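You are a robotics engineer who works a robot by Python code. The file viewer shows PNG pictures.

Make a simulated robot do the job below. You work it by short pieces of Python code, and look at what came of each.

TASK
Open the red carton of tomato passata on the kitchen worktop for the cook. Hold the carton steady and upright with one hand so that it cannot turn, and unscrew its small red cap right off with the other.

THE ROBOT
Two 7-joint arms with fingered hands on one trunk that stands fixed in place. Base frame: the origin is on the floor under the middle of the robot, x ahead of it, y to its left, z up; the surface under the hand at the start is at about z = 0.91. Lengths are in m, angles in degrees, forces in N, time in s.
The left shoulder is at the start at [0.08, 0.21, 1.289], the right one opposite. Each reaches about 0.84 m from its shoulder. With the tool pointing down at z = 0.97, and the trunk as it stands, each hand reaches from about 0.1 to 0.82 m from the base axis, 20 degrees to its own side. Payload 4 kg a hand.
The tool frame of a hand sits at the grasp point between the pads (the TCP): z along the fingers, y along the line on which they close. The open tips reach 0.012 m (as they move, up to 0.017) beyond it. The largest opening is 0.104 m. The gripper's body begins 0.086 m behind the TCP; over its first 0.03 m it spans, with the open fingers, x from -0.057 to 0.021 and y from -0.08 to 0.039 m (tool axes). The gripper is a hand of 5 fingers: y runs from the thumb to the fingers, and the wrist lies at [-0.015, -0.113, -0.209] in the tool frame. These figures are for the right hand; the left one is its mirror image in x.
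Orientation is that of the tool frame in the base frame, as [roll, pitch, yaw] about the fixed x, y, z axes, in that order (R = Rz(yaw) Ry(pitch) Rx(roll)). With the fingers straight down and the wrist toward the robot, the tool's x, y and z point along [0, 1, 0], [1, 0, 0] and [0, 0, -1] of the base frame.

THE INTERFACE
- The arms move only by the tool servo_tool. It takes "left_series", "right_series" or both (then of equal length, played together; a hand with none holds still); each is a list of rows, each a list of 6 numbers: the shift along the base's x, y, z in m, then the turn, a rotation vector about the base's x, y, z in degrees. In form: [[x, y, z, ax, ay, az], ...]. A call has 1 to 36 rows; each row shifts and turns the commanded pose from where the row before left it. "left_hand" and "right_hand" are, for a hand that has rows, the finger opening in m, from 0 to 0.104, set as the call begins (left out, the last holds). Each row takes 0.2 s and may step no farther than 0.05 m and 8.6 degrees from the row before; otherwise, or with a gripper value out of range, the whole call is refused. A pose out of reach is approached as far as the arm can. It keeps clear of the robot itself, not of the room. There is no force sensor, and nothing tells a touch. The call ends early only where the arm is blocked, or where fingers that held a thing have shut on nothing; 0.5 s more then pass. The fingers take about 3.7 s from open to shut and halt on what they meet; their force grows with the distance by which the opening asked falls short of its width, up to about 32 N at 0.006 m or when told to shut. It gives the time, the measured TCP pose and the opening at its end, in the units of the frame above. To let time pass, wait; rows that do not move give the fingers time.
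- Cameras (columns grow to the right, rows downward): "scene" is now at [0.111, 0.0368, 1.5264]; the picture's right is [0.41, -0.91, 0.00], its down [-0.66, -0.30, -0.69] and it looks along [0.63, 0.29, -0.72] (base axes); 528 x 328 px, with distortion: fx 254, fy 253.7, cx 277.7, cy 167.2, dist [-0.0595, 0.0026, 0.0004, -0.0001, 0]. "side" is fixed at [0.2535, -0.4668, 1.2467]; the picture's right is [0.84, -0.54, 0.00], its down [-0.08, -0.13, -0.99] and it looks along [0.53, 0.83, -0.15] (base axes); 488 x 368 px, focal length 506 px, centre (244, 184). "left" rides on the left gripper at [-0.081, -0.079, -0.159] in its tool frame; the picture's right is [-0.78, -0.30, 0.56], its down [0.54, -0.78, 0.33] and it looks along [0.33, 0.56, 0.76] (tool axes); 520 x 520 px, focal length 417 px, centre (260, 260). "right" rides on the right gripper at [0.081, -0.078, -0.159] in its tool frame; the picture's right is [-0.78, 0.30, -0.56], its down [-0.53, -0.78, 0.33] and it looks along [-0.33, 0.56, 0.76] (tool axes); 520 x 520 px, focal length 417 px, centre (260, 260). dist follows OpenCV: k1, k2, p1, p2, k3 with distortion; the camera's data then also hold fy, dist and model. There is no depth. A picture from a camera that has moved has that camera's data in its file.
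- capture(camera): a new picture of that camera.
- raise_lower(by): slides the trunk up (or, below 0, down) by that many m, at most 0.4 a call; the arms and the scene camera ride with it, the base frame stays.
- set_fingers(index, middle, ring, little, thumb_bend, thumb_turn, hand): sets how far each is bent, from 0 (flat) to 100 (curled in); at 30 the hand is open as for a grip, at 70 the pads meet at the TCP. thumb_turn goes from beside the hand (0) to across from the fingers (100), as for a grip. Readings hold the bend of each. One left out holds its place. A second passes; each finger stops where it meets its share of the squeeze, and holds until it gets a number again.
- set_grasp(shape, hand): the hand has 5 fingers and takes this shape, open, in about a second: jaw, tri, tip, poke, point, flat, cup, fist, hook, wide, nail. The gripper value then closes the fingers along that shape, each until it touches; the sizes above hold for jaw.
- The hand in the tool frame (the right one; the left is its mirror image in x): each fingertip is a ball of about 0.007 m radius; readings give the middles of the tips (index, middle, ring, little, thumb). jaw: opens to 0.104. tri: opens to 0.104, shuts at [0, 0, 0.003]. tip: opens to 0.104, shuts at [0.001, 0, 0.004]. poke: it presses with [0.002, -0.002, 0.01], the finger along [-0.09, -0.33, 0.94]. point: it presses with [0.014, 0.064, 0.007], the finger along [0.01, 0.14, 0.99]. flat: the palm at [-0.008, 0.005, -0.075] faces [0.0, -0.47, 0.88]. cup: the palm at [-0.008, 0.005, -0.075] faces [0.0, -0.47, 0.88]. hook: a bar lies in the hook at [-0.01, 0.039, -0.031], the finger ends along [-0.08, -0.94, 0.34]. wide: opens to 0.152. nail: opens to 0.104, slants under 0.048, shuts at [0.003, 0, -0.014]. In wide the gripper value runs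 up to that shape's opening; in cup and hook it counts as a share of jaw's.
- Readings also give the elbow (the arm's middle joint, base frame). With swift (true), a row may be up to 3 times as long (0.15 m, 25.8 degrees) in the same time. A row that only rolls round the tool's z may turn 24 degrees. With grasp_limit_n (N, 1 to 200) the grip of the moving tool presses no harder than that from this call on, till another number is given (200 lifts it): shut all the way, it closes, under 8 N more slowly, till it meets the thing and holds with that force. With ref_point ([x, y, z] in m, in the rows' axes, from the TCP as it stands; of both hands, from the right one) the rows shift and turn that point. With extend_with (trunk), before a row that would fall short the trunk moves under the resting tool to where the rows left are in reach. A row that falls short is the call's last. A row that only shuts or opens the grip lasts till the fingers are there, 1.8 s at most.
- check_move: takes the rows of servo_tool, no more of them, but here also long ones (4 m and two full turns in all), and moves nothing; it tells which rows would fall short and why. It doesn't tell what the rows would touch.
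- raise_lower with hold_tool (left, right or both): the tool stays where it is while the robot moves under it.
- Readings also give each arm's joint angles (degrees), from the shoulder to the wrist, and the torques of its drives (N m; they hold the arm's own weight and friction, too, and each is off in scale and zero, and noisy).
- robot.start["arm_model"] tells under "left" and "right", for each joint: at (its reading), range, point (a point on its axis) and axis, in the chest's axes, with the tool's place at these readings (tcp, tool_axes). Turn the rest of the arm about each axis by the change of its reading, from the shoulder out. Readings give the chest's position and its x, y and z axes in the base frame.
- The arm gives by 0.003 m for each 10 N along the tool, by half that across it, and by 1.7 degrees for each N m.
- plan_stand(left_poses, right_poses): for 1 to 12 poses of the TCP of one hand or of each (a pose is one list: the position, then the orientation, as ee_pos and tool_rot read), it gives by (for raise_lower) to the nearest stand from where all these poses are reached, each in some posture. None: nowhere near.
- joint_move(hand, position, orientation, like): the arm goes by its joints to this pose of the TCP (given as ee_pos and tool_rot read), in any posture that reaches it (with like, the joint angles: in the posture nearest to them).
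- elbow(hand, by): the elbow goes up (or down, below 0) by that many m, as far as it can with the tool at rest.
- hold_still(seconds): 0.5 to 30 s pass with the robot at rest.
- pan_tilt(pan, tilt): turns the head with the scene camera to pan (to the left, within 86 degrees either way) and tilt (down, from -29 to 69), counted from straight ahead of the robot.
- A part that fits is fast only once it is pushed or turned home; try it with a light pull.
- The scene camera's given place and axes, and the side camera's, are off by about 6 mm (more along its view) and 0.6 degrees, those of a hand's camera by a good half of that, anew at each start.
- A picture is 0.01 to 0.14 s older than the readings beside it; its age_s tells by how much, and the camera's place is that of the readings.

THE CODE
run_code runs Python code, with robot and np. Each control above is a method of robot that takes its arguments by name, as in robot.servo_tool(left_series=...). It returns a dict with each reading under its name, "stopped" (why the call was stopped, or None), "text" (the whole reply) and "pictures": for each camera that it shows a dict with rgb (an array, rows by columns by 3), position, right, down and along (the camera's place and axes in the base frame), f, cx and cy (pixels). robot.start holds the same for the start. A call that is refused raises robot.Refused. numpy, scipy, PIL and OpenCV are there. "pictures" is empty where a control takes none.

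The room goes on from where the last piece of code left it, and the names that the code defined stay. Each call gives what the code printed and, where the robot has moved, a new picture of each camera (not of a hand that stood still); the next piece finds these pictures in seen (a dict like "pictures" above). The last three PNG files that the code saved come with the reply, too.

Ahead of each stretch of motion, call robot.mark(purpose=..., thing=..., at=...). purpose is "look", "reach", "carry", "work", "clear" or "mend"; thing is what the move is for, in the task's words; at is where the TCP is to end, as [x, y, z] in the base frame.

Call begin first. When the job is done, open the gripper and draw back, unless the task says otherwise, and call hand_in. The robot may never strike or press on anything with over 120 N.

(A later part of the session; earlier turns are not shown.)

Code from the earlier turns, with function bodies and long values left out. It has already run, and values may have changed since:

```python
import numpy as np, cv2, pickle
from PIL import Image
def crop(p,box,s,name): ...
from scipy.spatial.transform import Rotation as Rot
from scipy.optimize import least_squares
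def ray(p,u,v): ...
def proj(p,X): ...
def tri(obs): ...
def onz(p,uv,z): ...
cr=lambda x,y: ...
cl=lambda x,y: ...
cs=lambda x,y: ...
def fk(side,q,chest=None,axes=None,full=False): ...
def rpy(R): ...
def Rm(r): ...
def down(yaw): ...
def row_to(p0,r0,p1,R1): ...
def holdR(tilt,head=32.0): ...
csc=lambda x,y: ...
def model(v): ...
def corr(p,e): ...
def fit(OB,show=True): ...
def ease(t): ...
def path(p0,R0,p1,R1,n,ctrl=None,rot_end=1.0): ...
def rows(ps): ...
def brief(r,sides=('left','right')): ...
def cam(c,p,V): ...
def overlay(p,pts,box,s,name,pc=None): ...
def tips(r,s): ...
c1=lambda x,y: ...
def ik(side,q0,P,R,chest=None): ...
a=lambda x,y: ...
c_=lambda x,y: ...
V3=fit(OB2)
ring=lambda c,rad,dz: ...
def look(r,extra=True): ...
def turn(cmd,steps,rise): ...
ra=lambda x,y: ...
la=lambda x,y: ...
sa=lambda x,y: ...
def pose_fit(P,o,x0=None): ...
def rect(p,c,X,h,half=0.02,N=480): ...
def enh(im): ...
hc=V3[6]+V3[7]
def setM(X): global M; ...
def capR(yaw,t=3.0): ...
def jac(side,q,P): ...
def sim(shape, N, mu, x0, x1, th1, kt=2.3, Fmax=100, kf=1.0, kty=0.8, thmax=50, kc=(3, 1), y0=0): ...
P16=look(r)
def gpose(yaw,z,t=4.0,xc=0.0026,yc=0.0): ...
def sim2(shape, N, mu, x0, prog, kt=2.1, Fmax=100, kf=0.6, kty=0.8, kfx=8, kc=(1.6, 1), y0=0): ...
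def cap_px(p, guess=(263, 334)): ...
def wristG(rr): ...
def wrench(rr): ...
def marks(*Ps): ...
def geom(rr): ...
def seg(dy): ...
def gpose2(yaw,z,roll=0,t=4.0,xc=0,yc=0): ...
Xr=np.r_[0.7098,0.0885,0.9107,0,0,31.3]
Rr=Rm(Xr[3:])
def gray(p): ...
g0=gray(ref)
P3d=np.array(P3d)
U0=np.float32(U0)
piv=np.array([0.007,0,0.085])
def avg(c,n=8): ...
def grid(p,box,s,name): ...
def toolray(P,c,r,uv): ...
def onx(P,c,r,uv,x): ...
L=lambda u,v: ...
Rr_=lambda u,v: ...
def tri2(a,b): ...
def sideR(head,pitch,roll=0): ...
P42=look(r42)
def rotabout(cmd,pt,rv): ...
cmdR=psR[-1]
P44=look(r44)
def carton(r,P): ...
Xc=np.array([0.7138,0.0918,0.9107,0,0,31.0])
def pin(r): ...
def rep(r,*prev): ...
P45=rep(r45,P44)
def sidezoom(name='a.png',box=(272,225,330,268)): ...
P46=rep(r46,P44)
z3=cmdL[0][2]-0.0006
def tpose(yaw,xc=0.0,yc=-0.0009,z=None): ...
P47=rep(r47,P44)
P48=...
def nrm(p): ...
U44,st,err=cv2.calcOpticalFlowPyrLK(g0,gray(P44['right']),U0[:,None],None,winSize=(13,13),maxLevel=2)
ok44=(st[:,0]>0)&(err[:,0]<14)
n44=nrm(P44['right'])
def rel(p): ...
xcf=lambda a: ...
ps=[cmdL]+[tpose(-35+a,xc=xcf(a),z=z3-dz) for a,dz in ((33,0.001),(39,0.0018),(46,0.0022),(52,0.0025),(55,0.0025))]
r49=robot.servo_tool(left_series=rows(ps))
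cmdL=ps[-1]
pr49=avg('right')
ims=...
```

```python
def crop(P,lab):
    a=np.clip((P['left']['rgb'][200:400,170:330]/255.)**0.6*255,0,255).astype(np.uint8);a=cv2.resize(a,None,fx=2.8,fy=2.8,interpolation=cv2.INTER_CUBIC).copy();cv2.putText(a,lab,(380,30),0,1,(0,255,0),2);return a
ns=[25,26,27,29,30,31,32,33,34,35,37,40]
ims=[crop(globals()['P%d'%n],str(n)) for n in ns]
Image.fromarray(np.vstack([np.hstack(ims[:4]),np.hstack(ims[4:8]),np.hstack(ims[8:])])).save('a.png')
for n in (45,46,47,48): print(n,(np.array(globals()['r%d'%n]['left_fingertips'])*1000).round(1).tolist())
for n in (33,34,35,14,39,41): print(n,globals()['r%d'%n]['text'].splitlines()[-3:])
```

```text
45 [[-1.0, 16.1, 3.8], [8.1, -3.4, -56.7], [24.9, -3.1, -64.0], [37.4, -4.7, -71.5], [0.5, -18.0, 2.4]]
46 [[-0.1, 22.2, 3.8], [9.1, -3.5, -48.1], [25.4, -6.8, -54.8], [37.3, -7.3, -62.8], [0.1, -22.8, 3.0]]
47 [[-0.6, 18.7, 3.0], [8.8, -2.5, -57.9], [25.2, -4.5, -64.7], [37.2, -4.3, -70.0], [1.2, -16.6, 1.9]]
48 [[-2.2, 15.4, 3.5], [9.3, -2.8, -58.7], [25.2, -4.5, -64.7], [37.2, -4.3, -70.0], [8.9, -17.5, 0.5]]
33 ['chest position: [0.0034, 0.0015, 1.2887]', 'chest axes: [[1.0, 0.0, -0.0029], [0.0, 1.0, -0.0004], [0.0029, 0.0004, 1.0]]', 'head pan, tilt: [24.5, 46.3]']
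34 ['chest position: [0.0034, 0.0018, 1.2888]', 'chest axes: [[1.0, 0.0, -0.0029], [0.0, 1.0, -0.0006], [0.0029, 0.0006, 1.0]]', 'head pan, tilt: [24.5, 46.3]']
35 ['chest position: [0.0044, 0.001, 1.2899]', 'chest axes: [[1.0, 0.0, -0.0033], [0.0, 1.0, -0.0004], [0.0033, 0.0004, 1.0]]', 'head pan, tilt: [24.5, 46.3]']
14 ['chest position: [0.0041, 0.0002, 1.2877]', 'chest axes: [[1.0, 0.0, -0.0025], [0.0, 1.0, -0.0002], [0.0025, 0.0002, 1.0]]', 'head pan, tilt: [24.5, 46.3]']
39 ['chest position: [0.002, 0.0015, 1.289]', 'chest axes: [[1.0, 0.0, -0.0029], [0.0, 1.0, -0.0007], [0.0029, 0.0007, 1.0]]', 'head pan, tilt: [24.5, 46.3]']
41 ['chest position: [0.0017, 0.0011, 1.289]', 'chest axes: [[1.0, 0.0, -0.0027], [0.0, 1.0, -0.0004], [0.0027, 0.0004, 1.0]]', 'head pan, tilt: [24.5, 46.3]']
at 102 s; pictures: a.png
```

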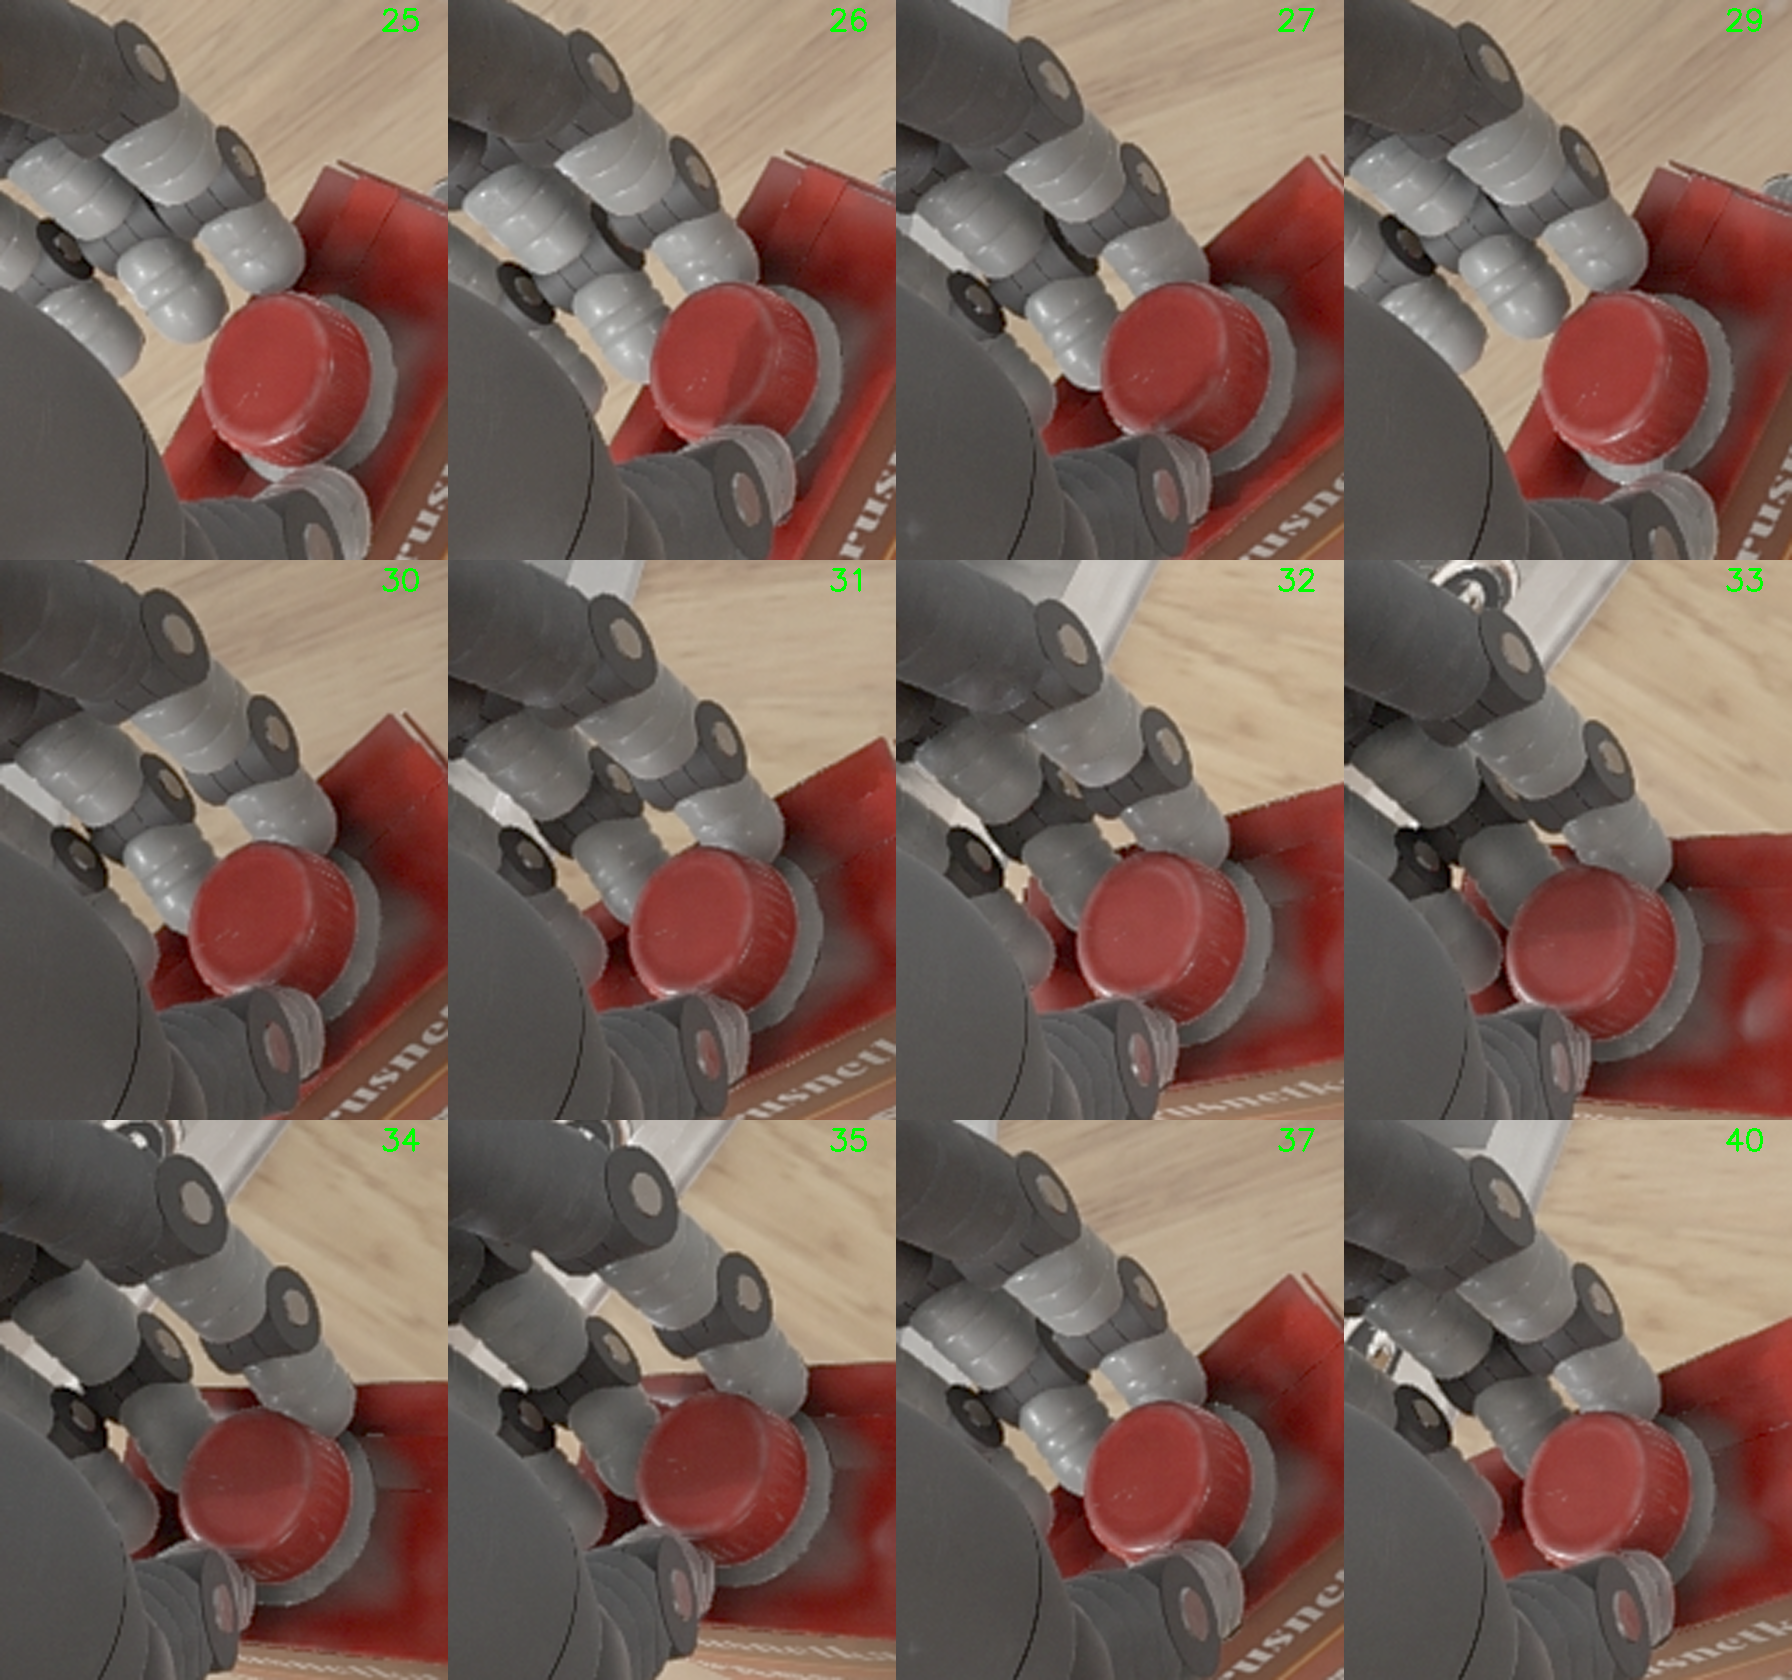

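```python
cmdL=(np.array(r49['left_ee_pos']),Rm(r49['left_tool_rot']))
p1=cmdL[0]+[0,0,0.011]-0.002*cmdL[1][:,0]
ps=path(cmdL[0],cmdL[1],p1,capR(12,3.0),3)
robot.mark(purpose="mend",thing="red cap",at=[float(v) for v in p1])
r50=robot.servo_tool(left_series=rows(ps));cmdL=ps[-1]
print(r50['stopped'],r50['left_ee_pos'],cmdL[0],r50['left_tool_rot'],rpy(cmdL[1]))
if r50['stopped']: cmdL=(np.array(r50['left_ee_pos']),Rm(r50['left_tool_rot']))
if r50['left_ee_pos'][2]>1.059:
    robot.mark(purpose="reach",thing="red cap",at=[0.715,0.091,1.0445])
    r51=robot.set_grasp(shape='jaw',hand='left')
    P51=rep(r51,P44);print(carton(r51,P51) if 0 else '')
    print(cam('left',P51['left'],V3)['position'])
```

```text
None [0.7162, 0.0811, 1.0577] [0.7171 0.077  1.0627] [177.5, -0.4, 102.2] [177.   0. 102.]
at 103 s; pictures: scene, left, side
```

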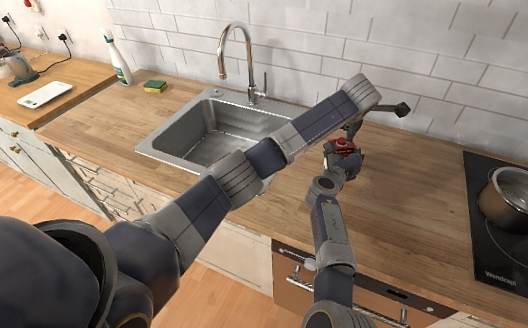

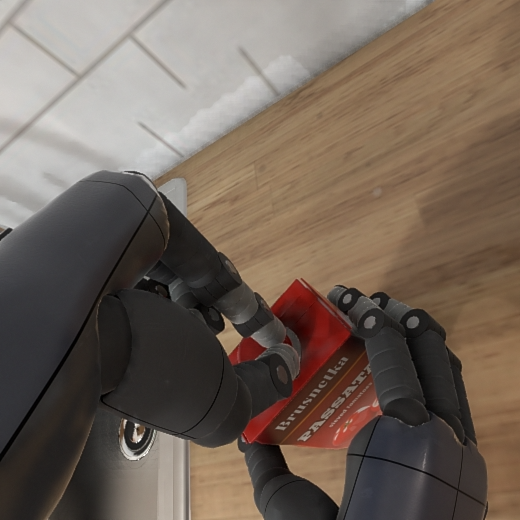

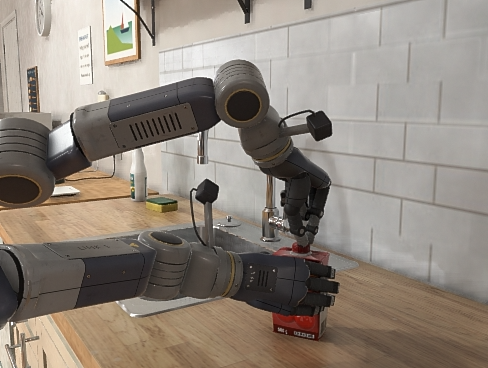

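```python
print(r50['left_bend'],r50['left_fingertips'],r50['left_joint torques'])
cmdL=(np.array(r50['left_ee_pos']),Rm(r50['left_tool_rot']))
AX=np.array([0.7138,0.0912,0])
tg=gpose2(-6,1.0625,t=3.5,xc=0.0,yc=0.001)
ps=path(cmdL[0],cmdL[1],tg[0],tg[1],4)
robot.mark(purpose="reach",thing="red cap",at=[0.7135,0.0915,1.0445])
r51=robot.servo_tool(left_series=rows(ps),left_hand=0.04);cmdL=ps[-1]
r52=robot.set_grasp(shape='jaw',hand='left')
tg=gpose2(-22,1.0450,t=3.5,xc=-0.0005,yc=0.0015)
ps=path(cmdL[0],cmdL[1],tg[0],tg[1],12,ctrl=[tg[0][0],tg[0][1],1.064])
r53=robot.servo_tool(left_series=rows(ps),left_hand=0.034);cmdL=ps[-1]
P53=rep(r53,P44);sidezoom();print(r53['left_ee_pos'],r53['left_fingertips'])
```

```text
[71.0, 93.0, 95.0, 96.0, 61.0, 100.0] [[-0.0028, -0.0004, 0.003], [0.0092, -0.0035, -0.0469], [0.0252, -0.0069, -0.0552], [0.0361, -0.0087, -0.0613], [-0.0026, -0.0138, 0.0009]] [0.33, 23.45, 3.15, 5.5, -0.86, 0.61, -0.03]
None 108.8 jaw 0.0355 [57.0, 57.0, 57.0, 57.0, 55.0, 100.0]
pos-cmd(tool) [ 0.  -0.6 -1.2] rot [176.5, 0.0, 68.3] [176.5   0.   68. ] [0.19, 21.91, 3.63, 5.95, 0.0, 0.9, 0.03]
{'c': [-3.0, -0.5, 2.8], 'R': 24.7, 'phi': 7, 'I': [-6.0, 24.0, 3.5], 'T': [0.1, -25.0, 2.0]} wrench [-0.21 -0.18 -0.06  0.01] cap_px (array([-1.3428,  0.552 ]), 0.9865129590034485) rel (array([-0.  ,  0.33,  0.13, -0.04,  0.  ,  0.09]), 105)
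R [0.7202, 0.0956, 0.9976] [ 0.  -0.5 -0. ] [-0.22, 12.76, -1.63, 4.24, -0.4, 0.15, -0.14]
[0.7118, 0.0926, 1.0462] [[-0.006, 0.024, 0.0035], [0.0114, 0.0243, 0.0035], [0.0287, 0.0247, -0.0005], [0.0425, 0.026, -0.0125], [0.0001, -0.025, 0.002]]
at 109 s; pictures: scene, left, side, v.png, m.png, a.png
```

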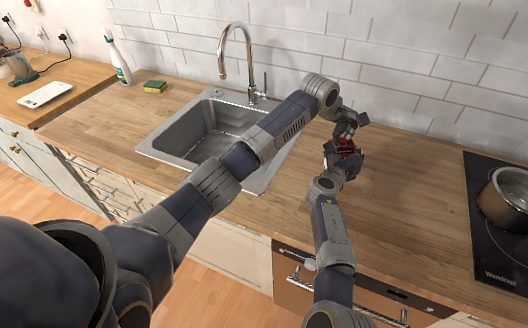

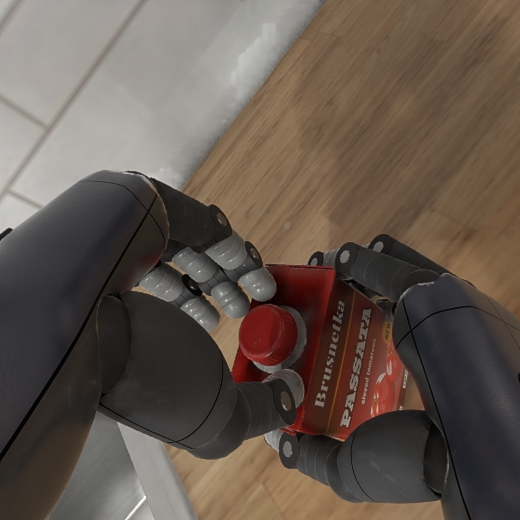

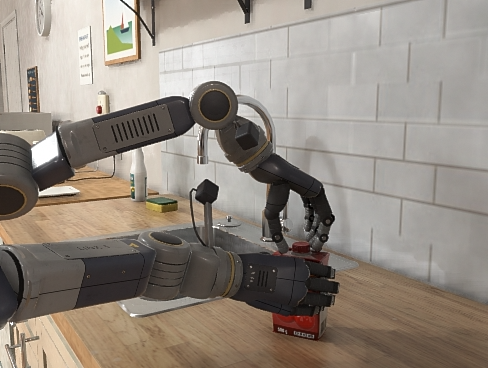

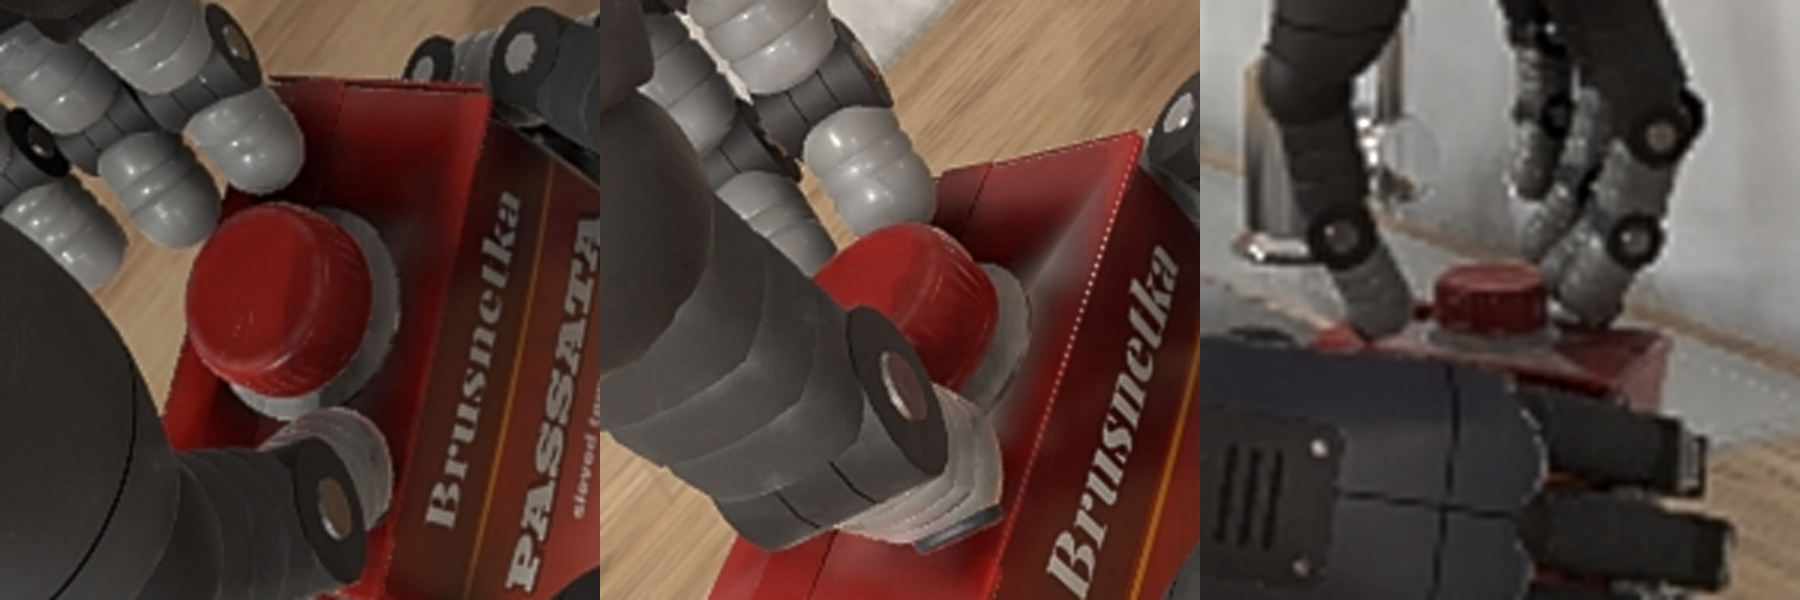

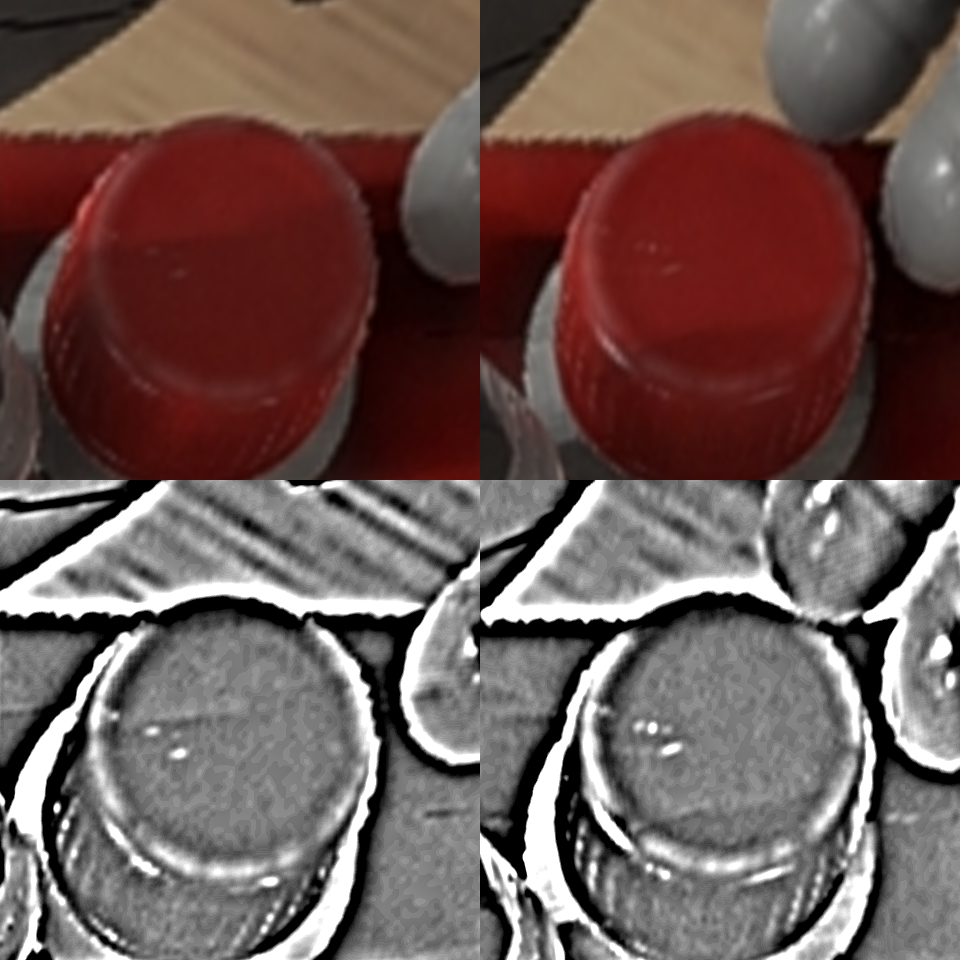

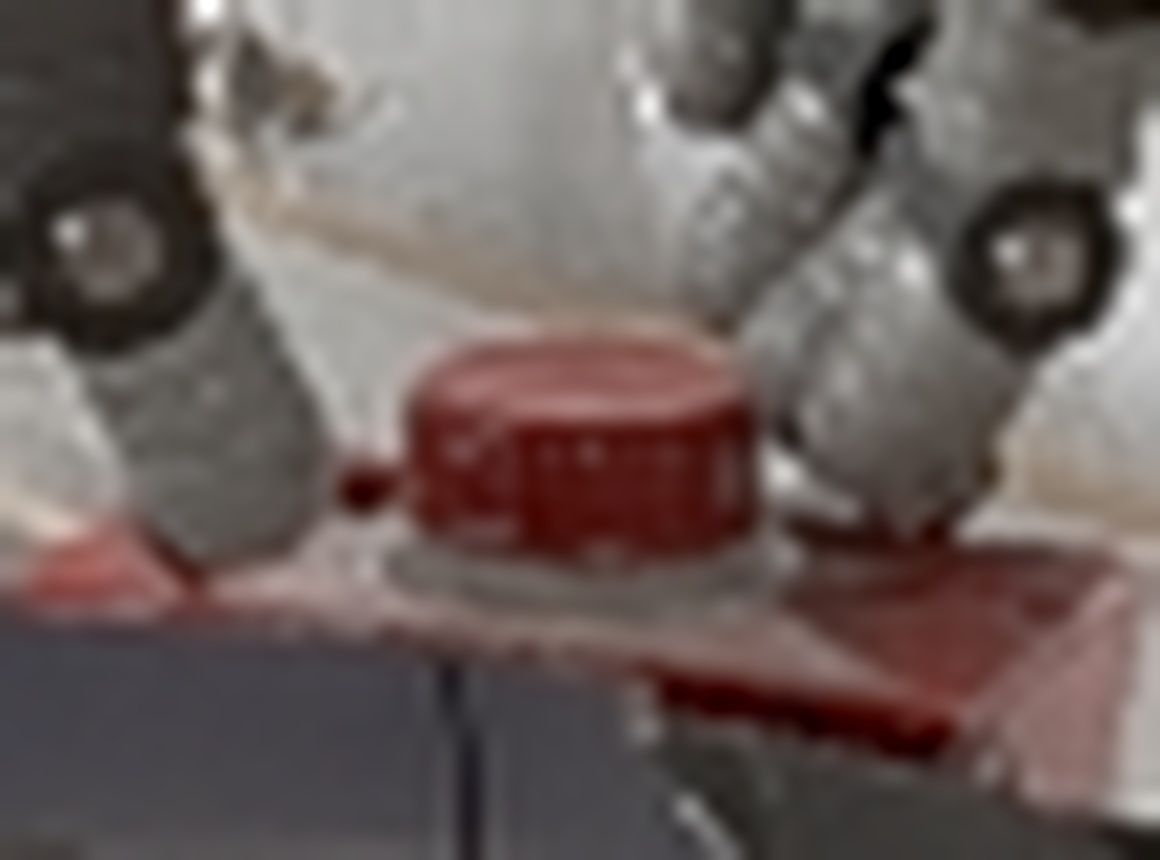

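```python
def rep(r,*prev):
    P={c:robot.capture(camera=c)['pictures'][c] for c in ('left','right','side')}
    print(r['stopped'],r['time'],r['left_shape'],r['left_gripper_width'],r['left_bend'],r['left_ee_pos'])
    print('pos-cmd(tool)',(cmdL[1].T@(np.array(r['left_ee_pos'])-cmdL[0])*1000).round(1),'rot',r['left_tool_rot'],rpy(cmdL[1]).round(1),r['left_joint torques'])
    print((np.array(r['left_fingertips'])*1000).round(1)[[0,1,2,4]].tolist(),{k:float(x) for k,x in geom(r).items()})
    print('wrench',wrench(r),'cap_px',cap_px(P['left']),'rel',rel(P['right']))
    print('R',r['right_ee_pos'],Rot.from_matrix(Rm(r['right_tool_rot'])@cmdR[1].T).as_rotvec(degrees=True).round(1),r['right_joint torques'])
    z=lambda p,b,s:cv2.resize(p['rgb'][b[1]:b[3],b[0]:b[2]],(s,s),interpolation=cv2.INTER_CUBIC)
    top=np.hstack([z(P['left'],(180,220,380,420),480),z(P['right'],(120,170,320,370),480),z(P['side'],(265,210,340,285),480)])
    ims=[rect(Q['left'],'left',Xc,hc) for Q in (prev[-1],P)]
    Image.fromarray(np.vstack([top,np.hstack([enh(ims[0]),enh(ims[1]),ims[1]])])).save('v.png')
    return P
p1=cmdL[0]+0.0012*cmdL[1][:,0]-[0,0,0.0006]
r54=robot.servo_tool(left_series=rows([cmdL,(p1,cmdL[1])]),left_hand=0.028);cmdL=(p1,cmdL[1])
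r55=robot.set_fingers(index=76,middle=78,thumb_bend=80,hand='left')
P55=rep(r55,P53)
```

```text
None 110.3 fingers 0.0195 [61.0, 65.0, 59.0, 59.0, 66.0, 100.0] [0.7115, 0.0941, 1.0442]
pos-cmd(tool) [ 0.1 -1.5  0.1] rot [176.6, 0.0, 68.2] [176.5   0.   68. ] [-0.95, 23.3, 3.71, 6.95, 0.73, 1.16, 0.08]
[[-7.9, 18.6, 5.0], [10.6, 14.8, 2.1], [28.4, 21.7, 0.0], [-1.6, -15.1, 4.1]] {'xc': -1.6, 'yc': 2.5, 'R': 17.3, 'phiB': 21.0, 'phiT': 0.0}
wrench [-2.77 -0.37  2.17 -0.07] cap_px (array([-3.0321,  1.189 ]), 0.9432589411735535) rel (array([-0.22,  0.33,  0.06,  0.08, -0.27, -0.  ]), 108)
R [0.7203, 0.0951, 0.9976] [-0.  -0.5 -0. ] [-0.76, 12.25, -1.47, 4.31, -0.28, 0.5, -0.08]
at 110 s; pictures: scene, left, side, v.png
```

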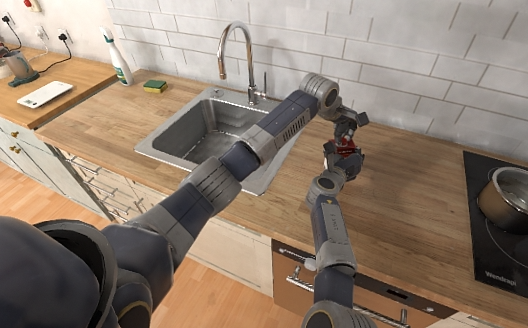

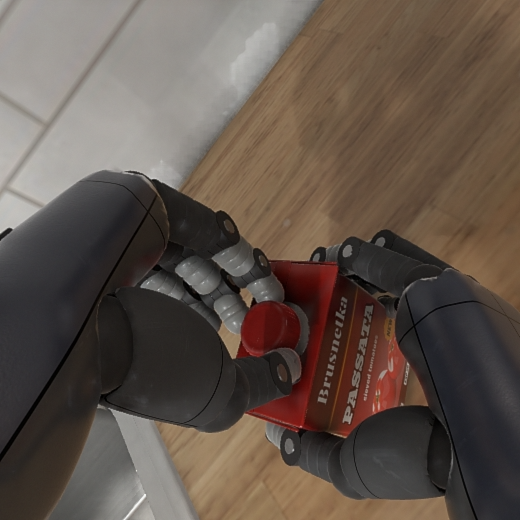

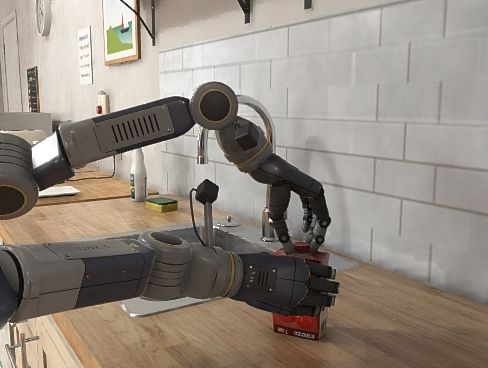

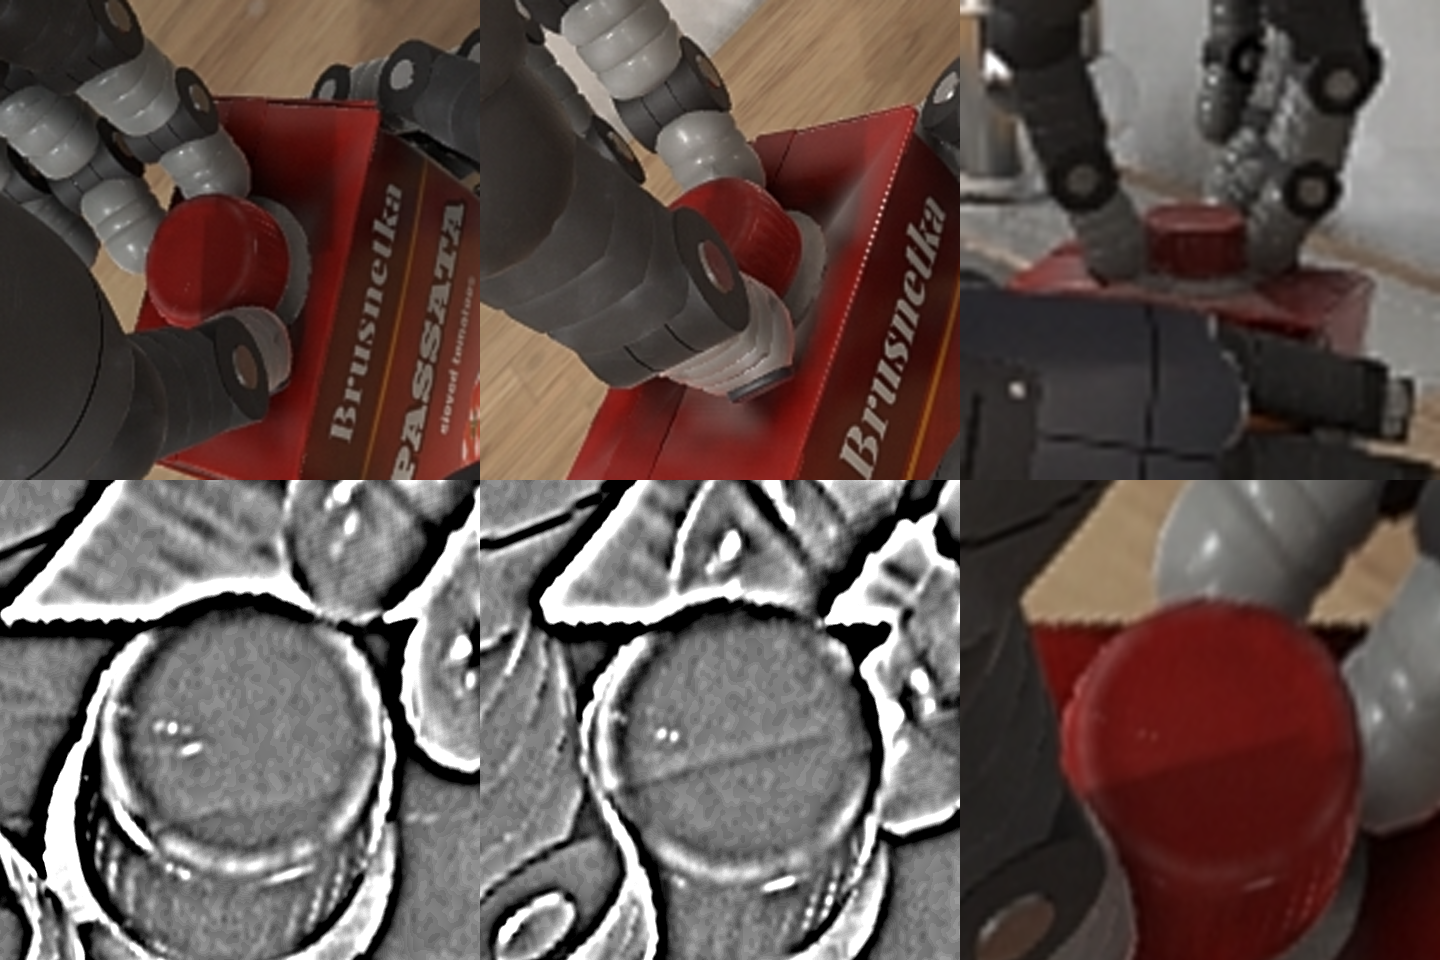

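```python
z4=cmdL[0][2]
def jp(yaw,xc,dz=0,yc=0.002): return gpose2(yaw,z4+dz,t=3.5,xc=xc,yc=yc)
ps=[cmdL]+[jp(-22+a,-0.0017+0.0034*a/48) for a in (4,11,19,27,35,43,48)]
robot.mark(purpose="work",thing="red cap",at=[float(v) for v in ps[-1][0]])
r56=robot.servo_tool(left_series=rows(ps));cmdL=ps[-1]
P56=rep(r56,P53)
```

```text
None 112.1 fingers 0.0195 [64.0, 61.0, 59.0, 59.0, 66.0, 100.0] [0.7122, 0.0874, 1.0451]
pos-cmd(tool) [-1.  -0.8 -0.8] rot [176.5, 0.3, 115.9] [176.5   0.  116. ] [0.13, 25.52, 2.98, 6.33, -1.5, 0.31, 0.28]
[[-8.3, 14.8, 4.0], [10.4, 19.4, 2.6], [28.4, 21.7, 0.0], [10.8, -12.5, 2.4]] {'xc': 4.4, 'yc': 3.5, 'R': 17.0, 'phiB': 48.0, 'phiT': 22.0}
wrench [ 0.6  -0.86  3.45  0.35] cap_px (array([2.3887, 1.4185]), 0.9434219002723694) rel (array([-0.28,  0.52,  0.25, -0.19, -0.23,  0.45]), 99)
R [0.7203, 0.0956, 0.9976] [ 0.  -0.3  0.4] [0.47, 11.89, -1.43, 4.01, -0.31, 0.07, 0.01]
at 112 s; pictures: scene, left, side, v.png
```

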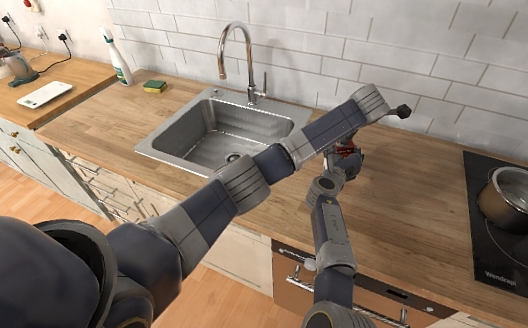

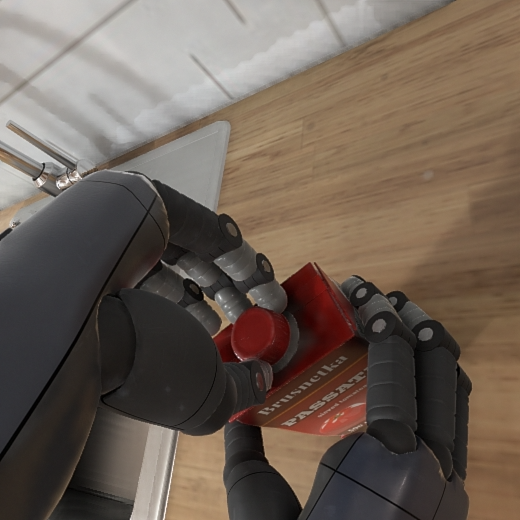

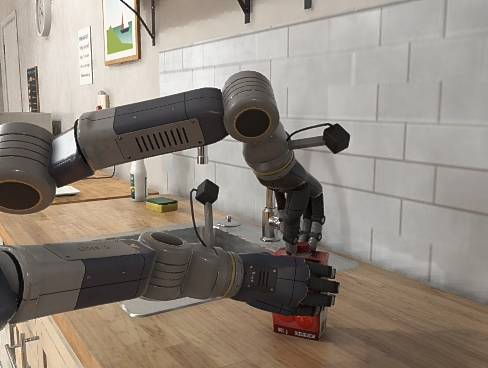

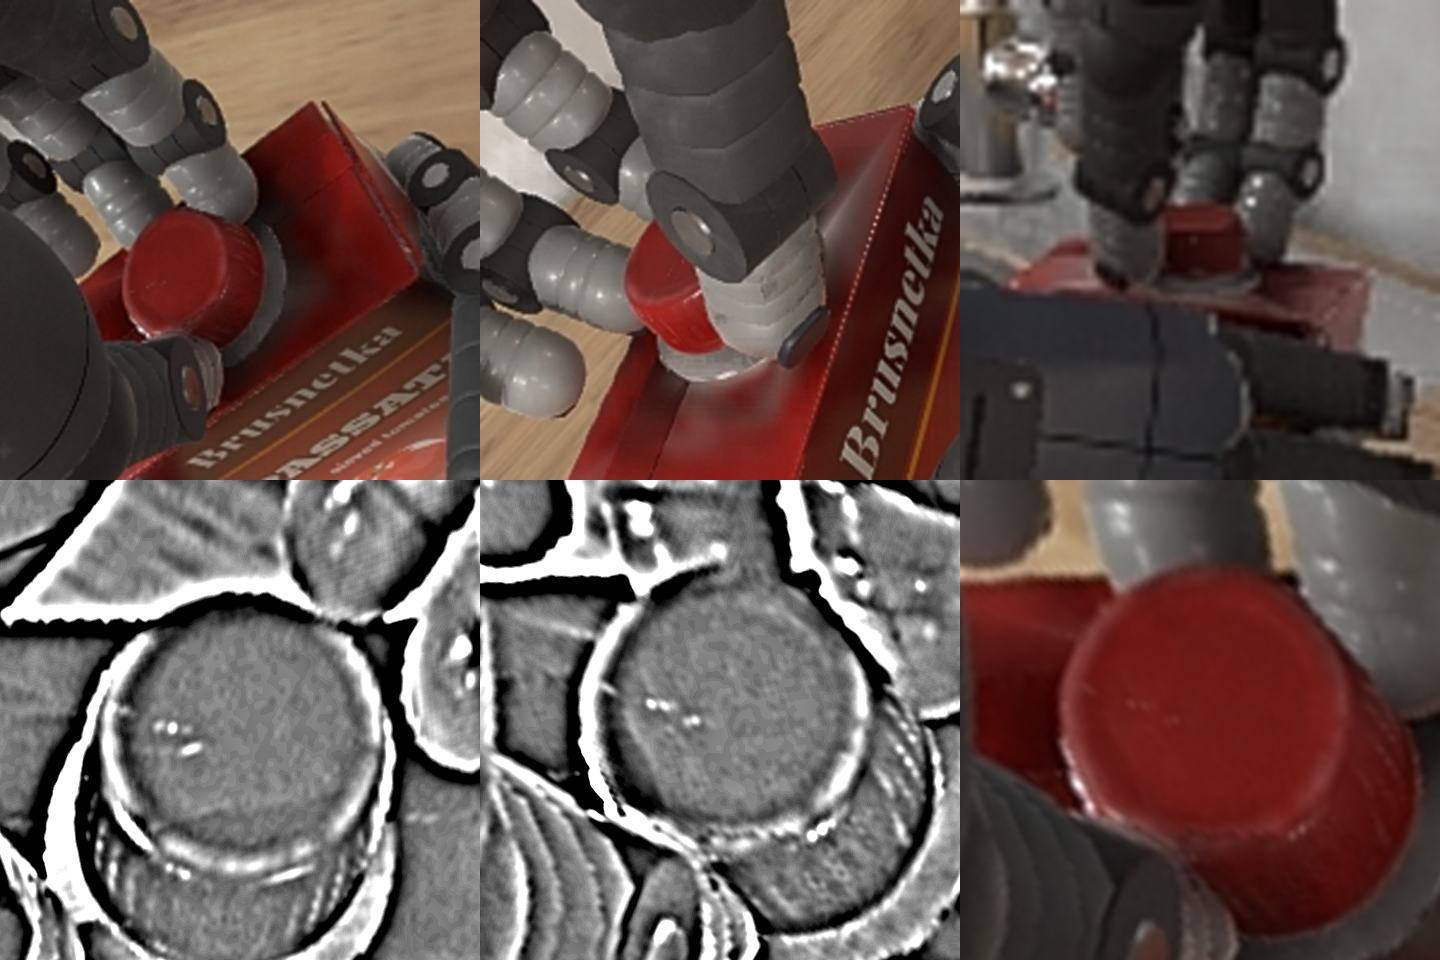

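```python
r57=robot.set_fingers(thumb_turn=100,hand='left')
P57=rep(r57,P53)
```

```text
None 112.9 fingers 0.0195 [64.0, 61.0, 59.0, 59.0, 66.0, 100.0] [0.7121, 0.0877, 1.0451]
pos-cmd(tool) [-0.7 -0.8 -0.8] rot [176.3, 0.1, 115.7] [176.5   0.  116. ] [0.12, 25.35, 2.77, 6.59, -1.36, 0.33, 0.26]
[[-8.3, 14.8, 4.0], [10.4, 19.4, 2.6], [28.4, 21.7, 0.0], [10.8, -12.5, 2.4]] {'xc': 4.4, 'yc': 3.5, 'R': 17.0, 'phiB': 48.0, 'phiT': 22.0}
wrench [ 0.31 -0.76  2.51  0.32] cap_px (array([2.2279, 1.4607]), 0.9453469514846802) rel (array([-0.28,  0.52,  0.22, -0.22, -0.15,  0.46]), 98)
R [0.7203, 0.0958, 0.9976] [-0.1 -0.4  0.3] [0.16, 11.72, -1.18, 4.38, -0.25, 0.06, -0.03]
at 113 s; pictures: scene, side, v.png
```

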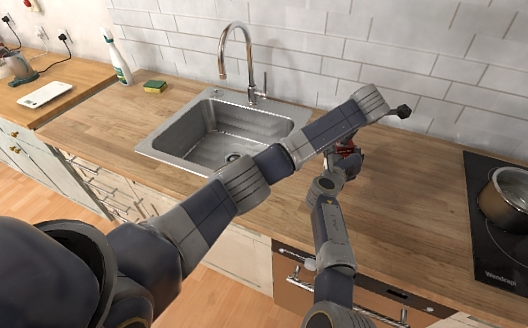

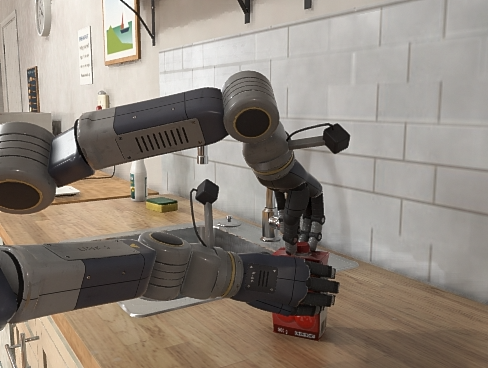

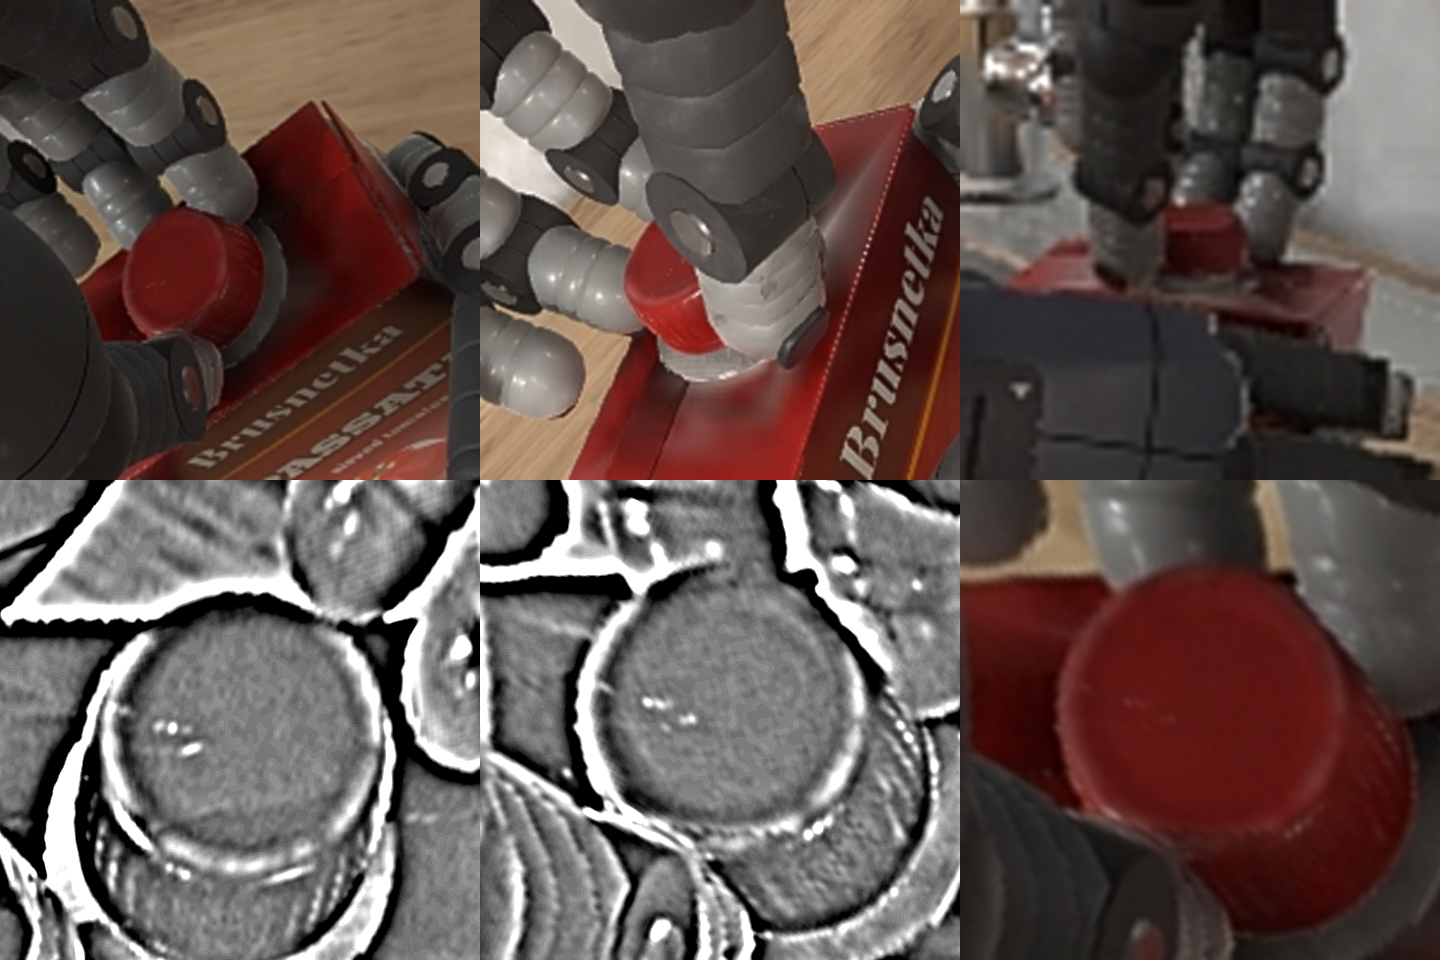

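```python
r58=robot.set_fingers(thumb_turn=98,hand='left')
P58=rep(r58,P53)
```

```text
None 114.0 fingers 0.0191 [64.0, 61.0, 59.0, 59.0, 66.0, 100.0] [0.7124, 0.0882, 1.0435]
pos-cmd(tool) [-0.4 -0.4  0.9] rot [176.6, 0.0, 115.6] [176.5   0.  116. ] [-0.04, 26.28, 3.22, 6.59, -1.13, 0.72, 0.36]
[[-9.3, 15.5, 4.0], [10.8, 18.9, 2.6], [28.4, 21.7, 0.0], [8.6, -13.7, 3.4]] {'xc': 3.1, 'yc': 3.2, 'R': 17.5, 'phiB': 45.0, 'phiT': 18.0}
wrench [-1.68  0.67  0.58  0.35] cap_px (array([0.982 , 1.6902]), 0.9422026872634888) rel (array([-0.35,  0.32,  0.12, -0.01, -0.08,  0.59]), 98)
R [0.7205, 0.0958, 0.9976] [ 0.1 -0.5  0.5] [-0.34, 11.44, -1.23, 4.31, -0.25, 0.12, -0.05]
at 114 s; pictures: scene, side, v.png
```

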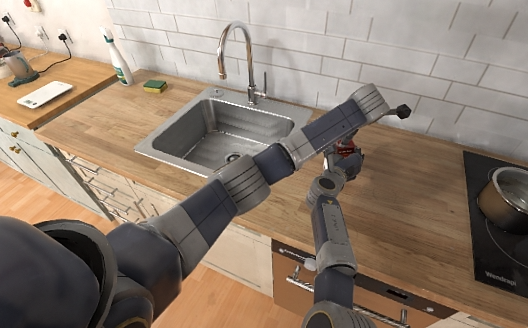

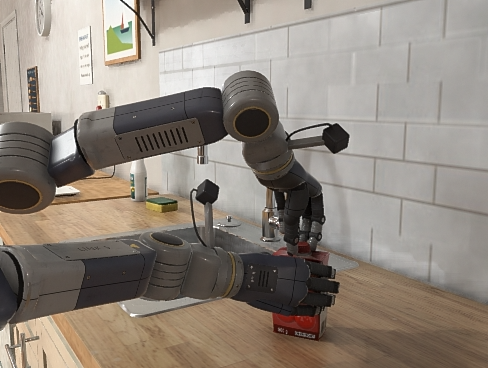

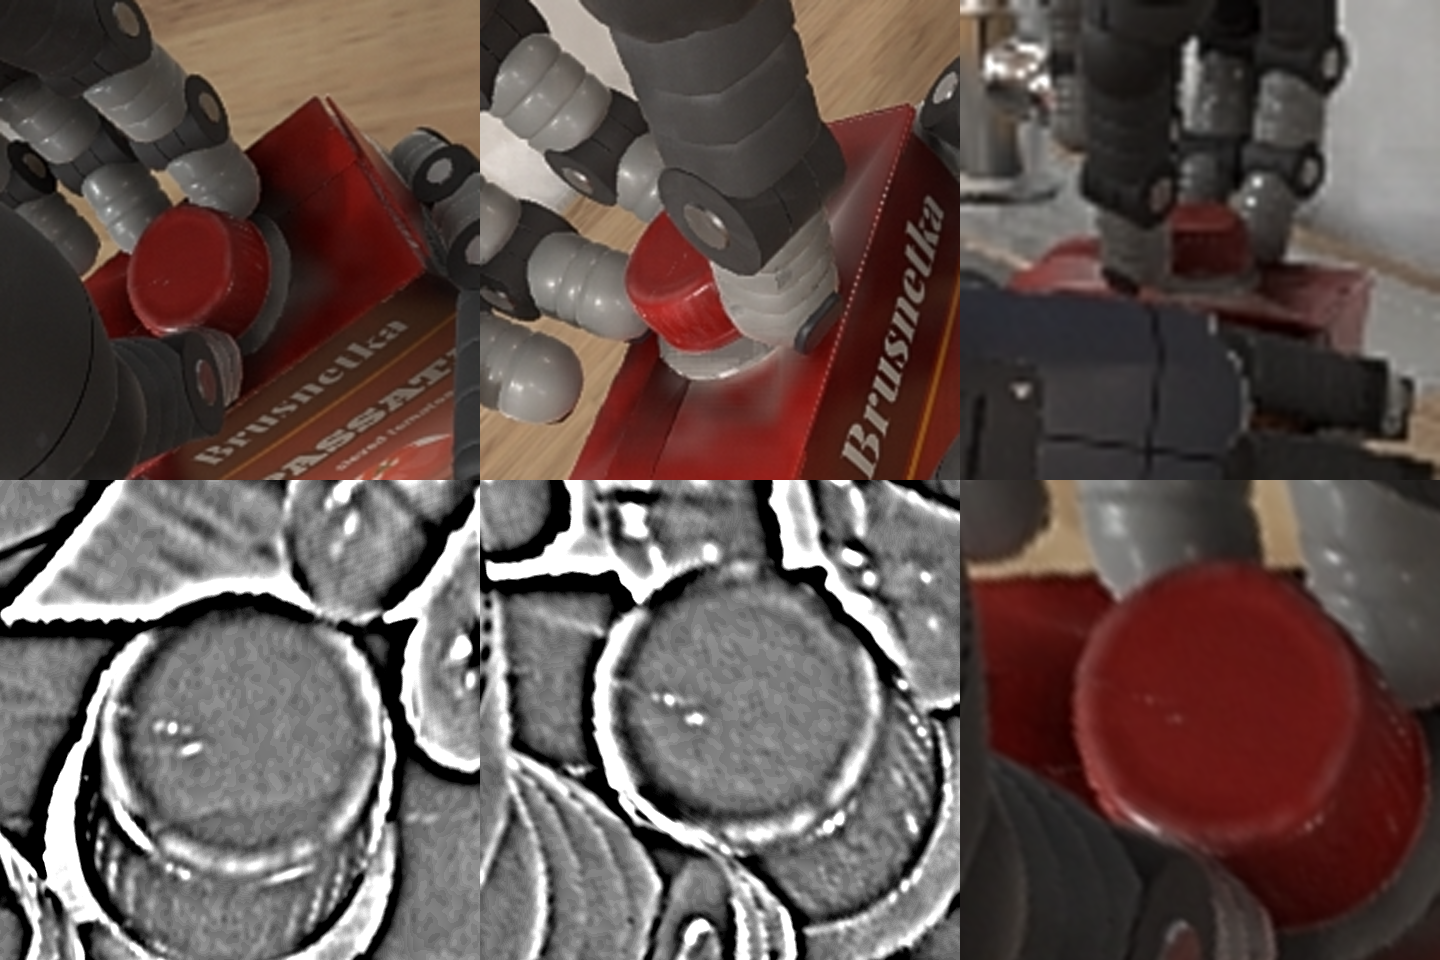

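```python
def zz(p,b,s):
    a=np.clip((p['rgb'][b[1]:b[3],b[0]:b[2]]/255.)**0.6*290-25,0,255).astype(np.uint8);return cv2.resize(a,None,fx=s,fy=s,interpolation=cv2.INTER_LANCZOS4)
Image.fromarray(np.vstack([np.hstack([zz(P['right'],(160,225,280,345),5) for P in (P55,P57,P58)]),np.hstack([zz(P['left'],(205,280,325,400),5) for P in (P55,P57,P58)]),np.hstack([zz(P['side'],(275,220,325,270),12) for P in (P55,P57,P58)])])).save('a.png')
```

```text
at 114 s; pictures: a.png
```

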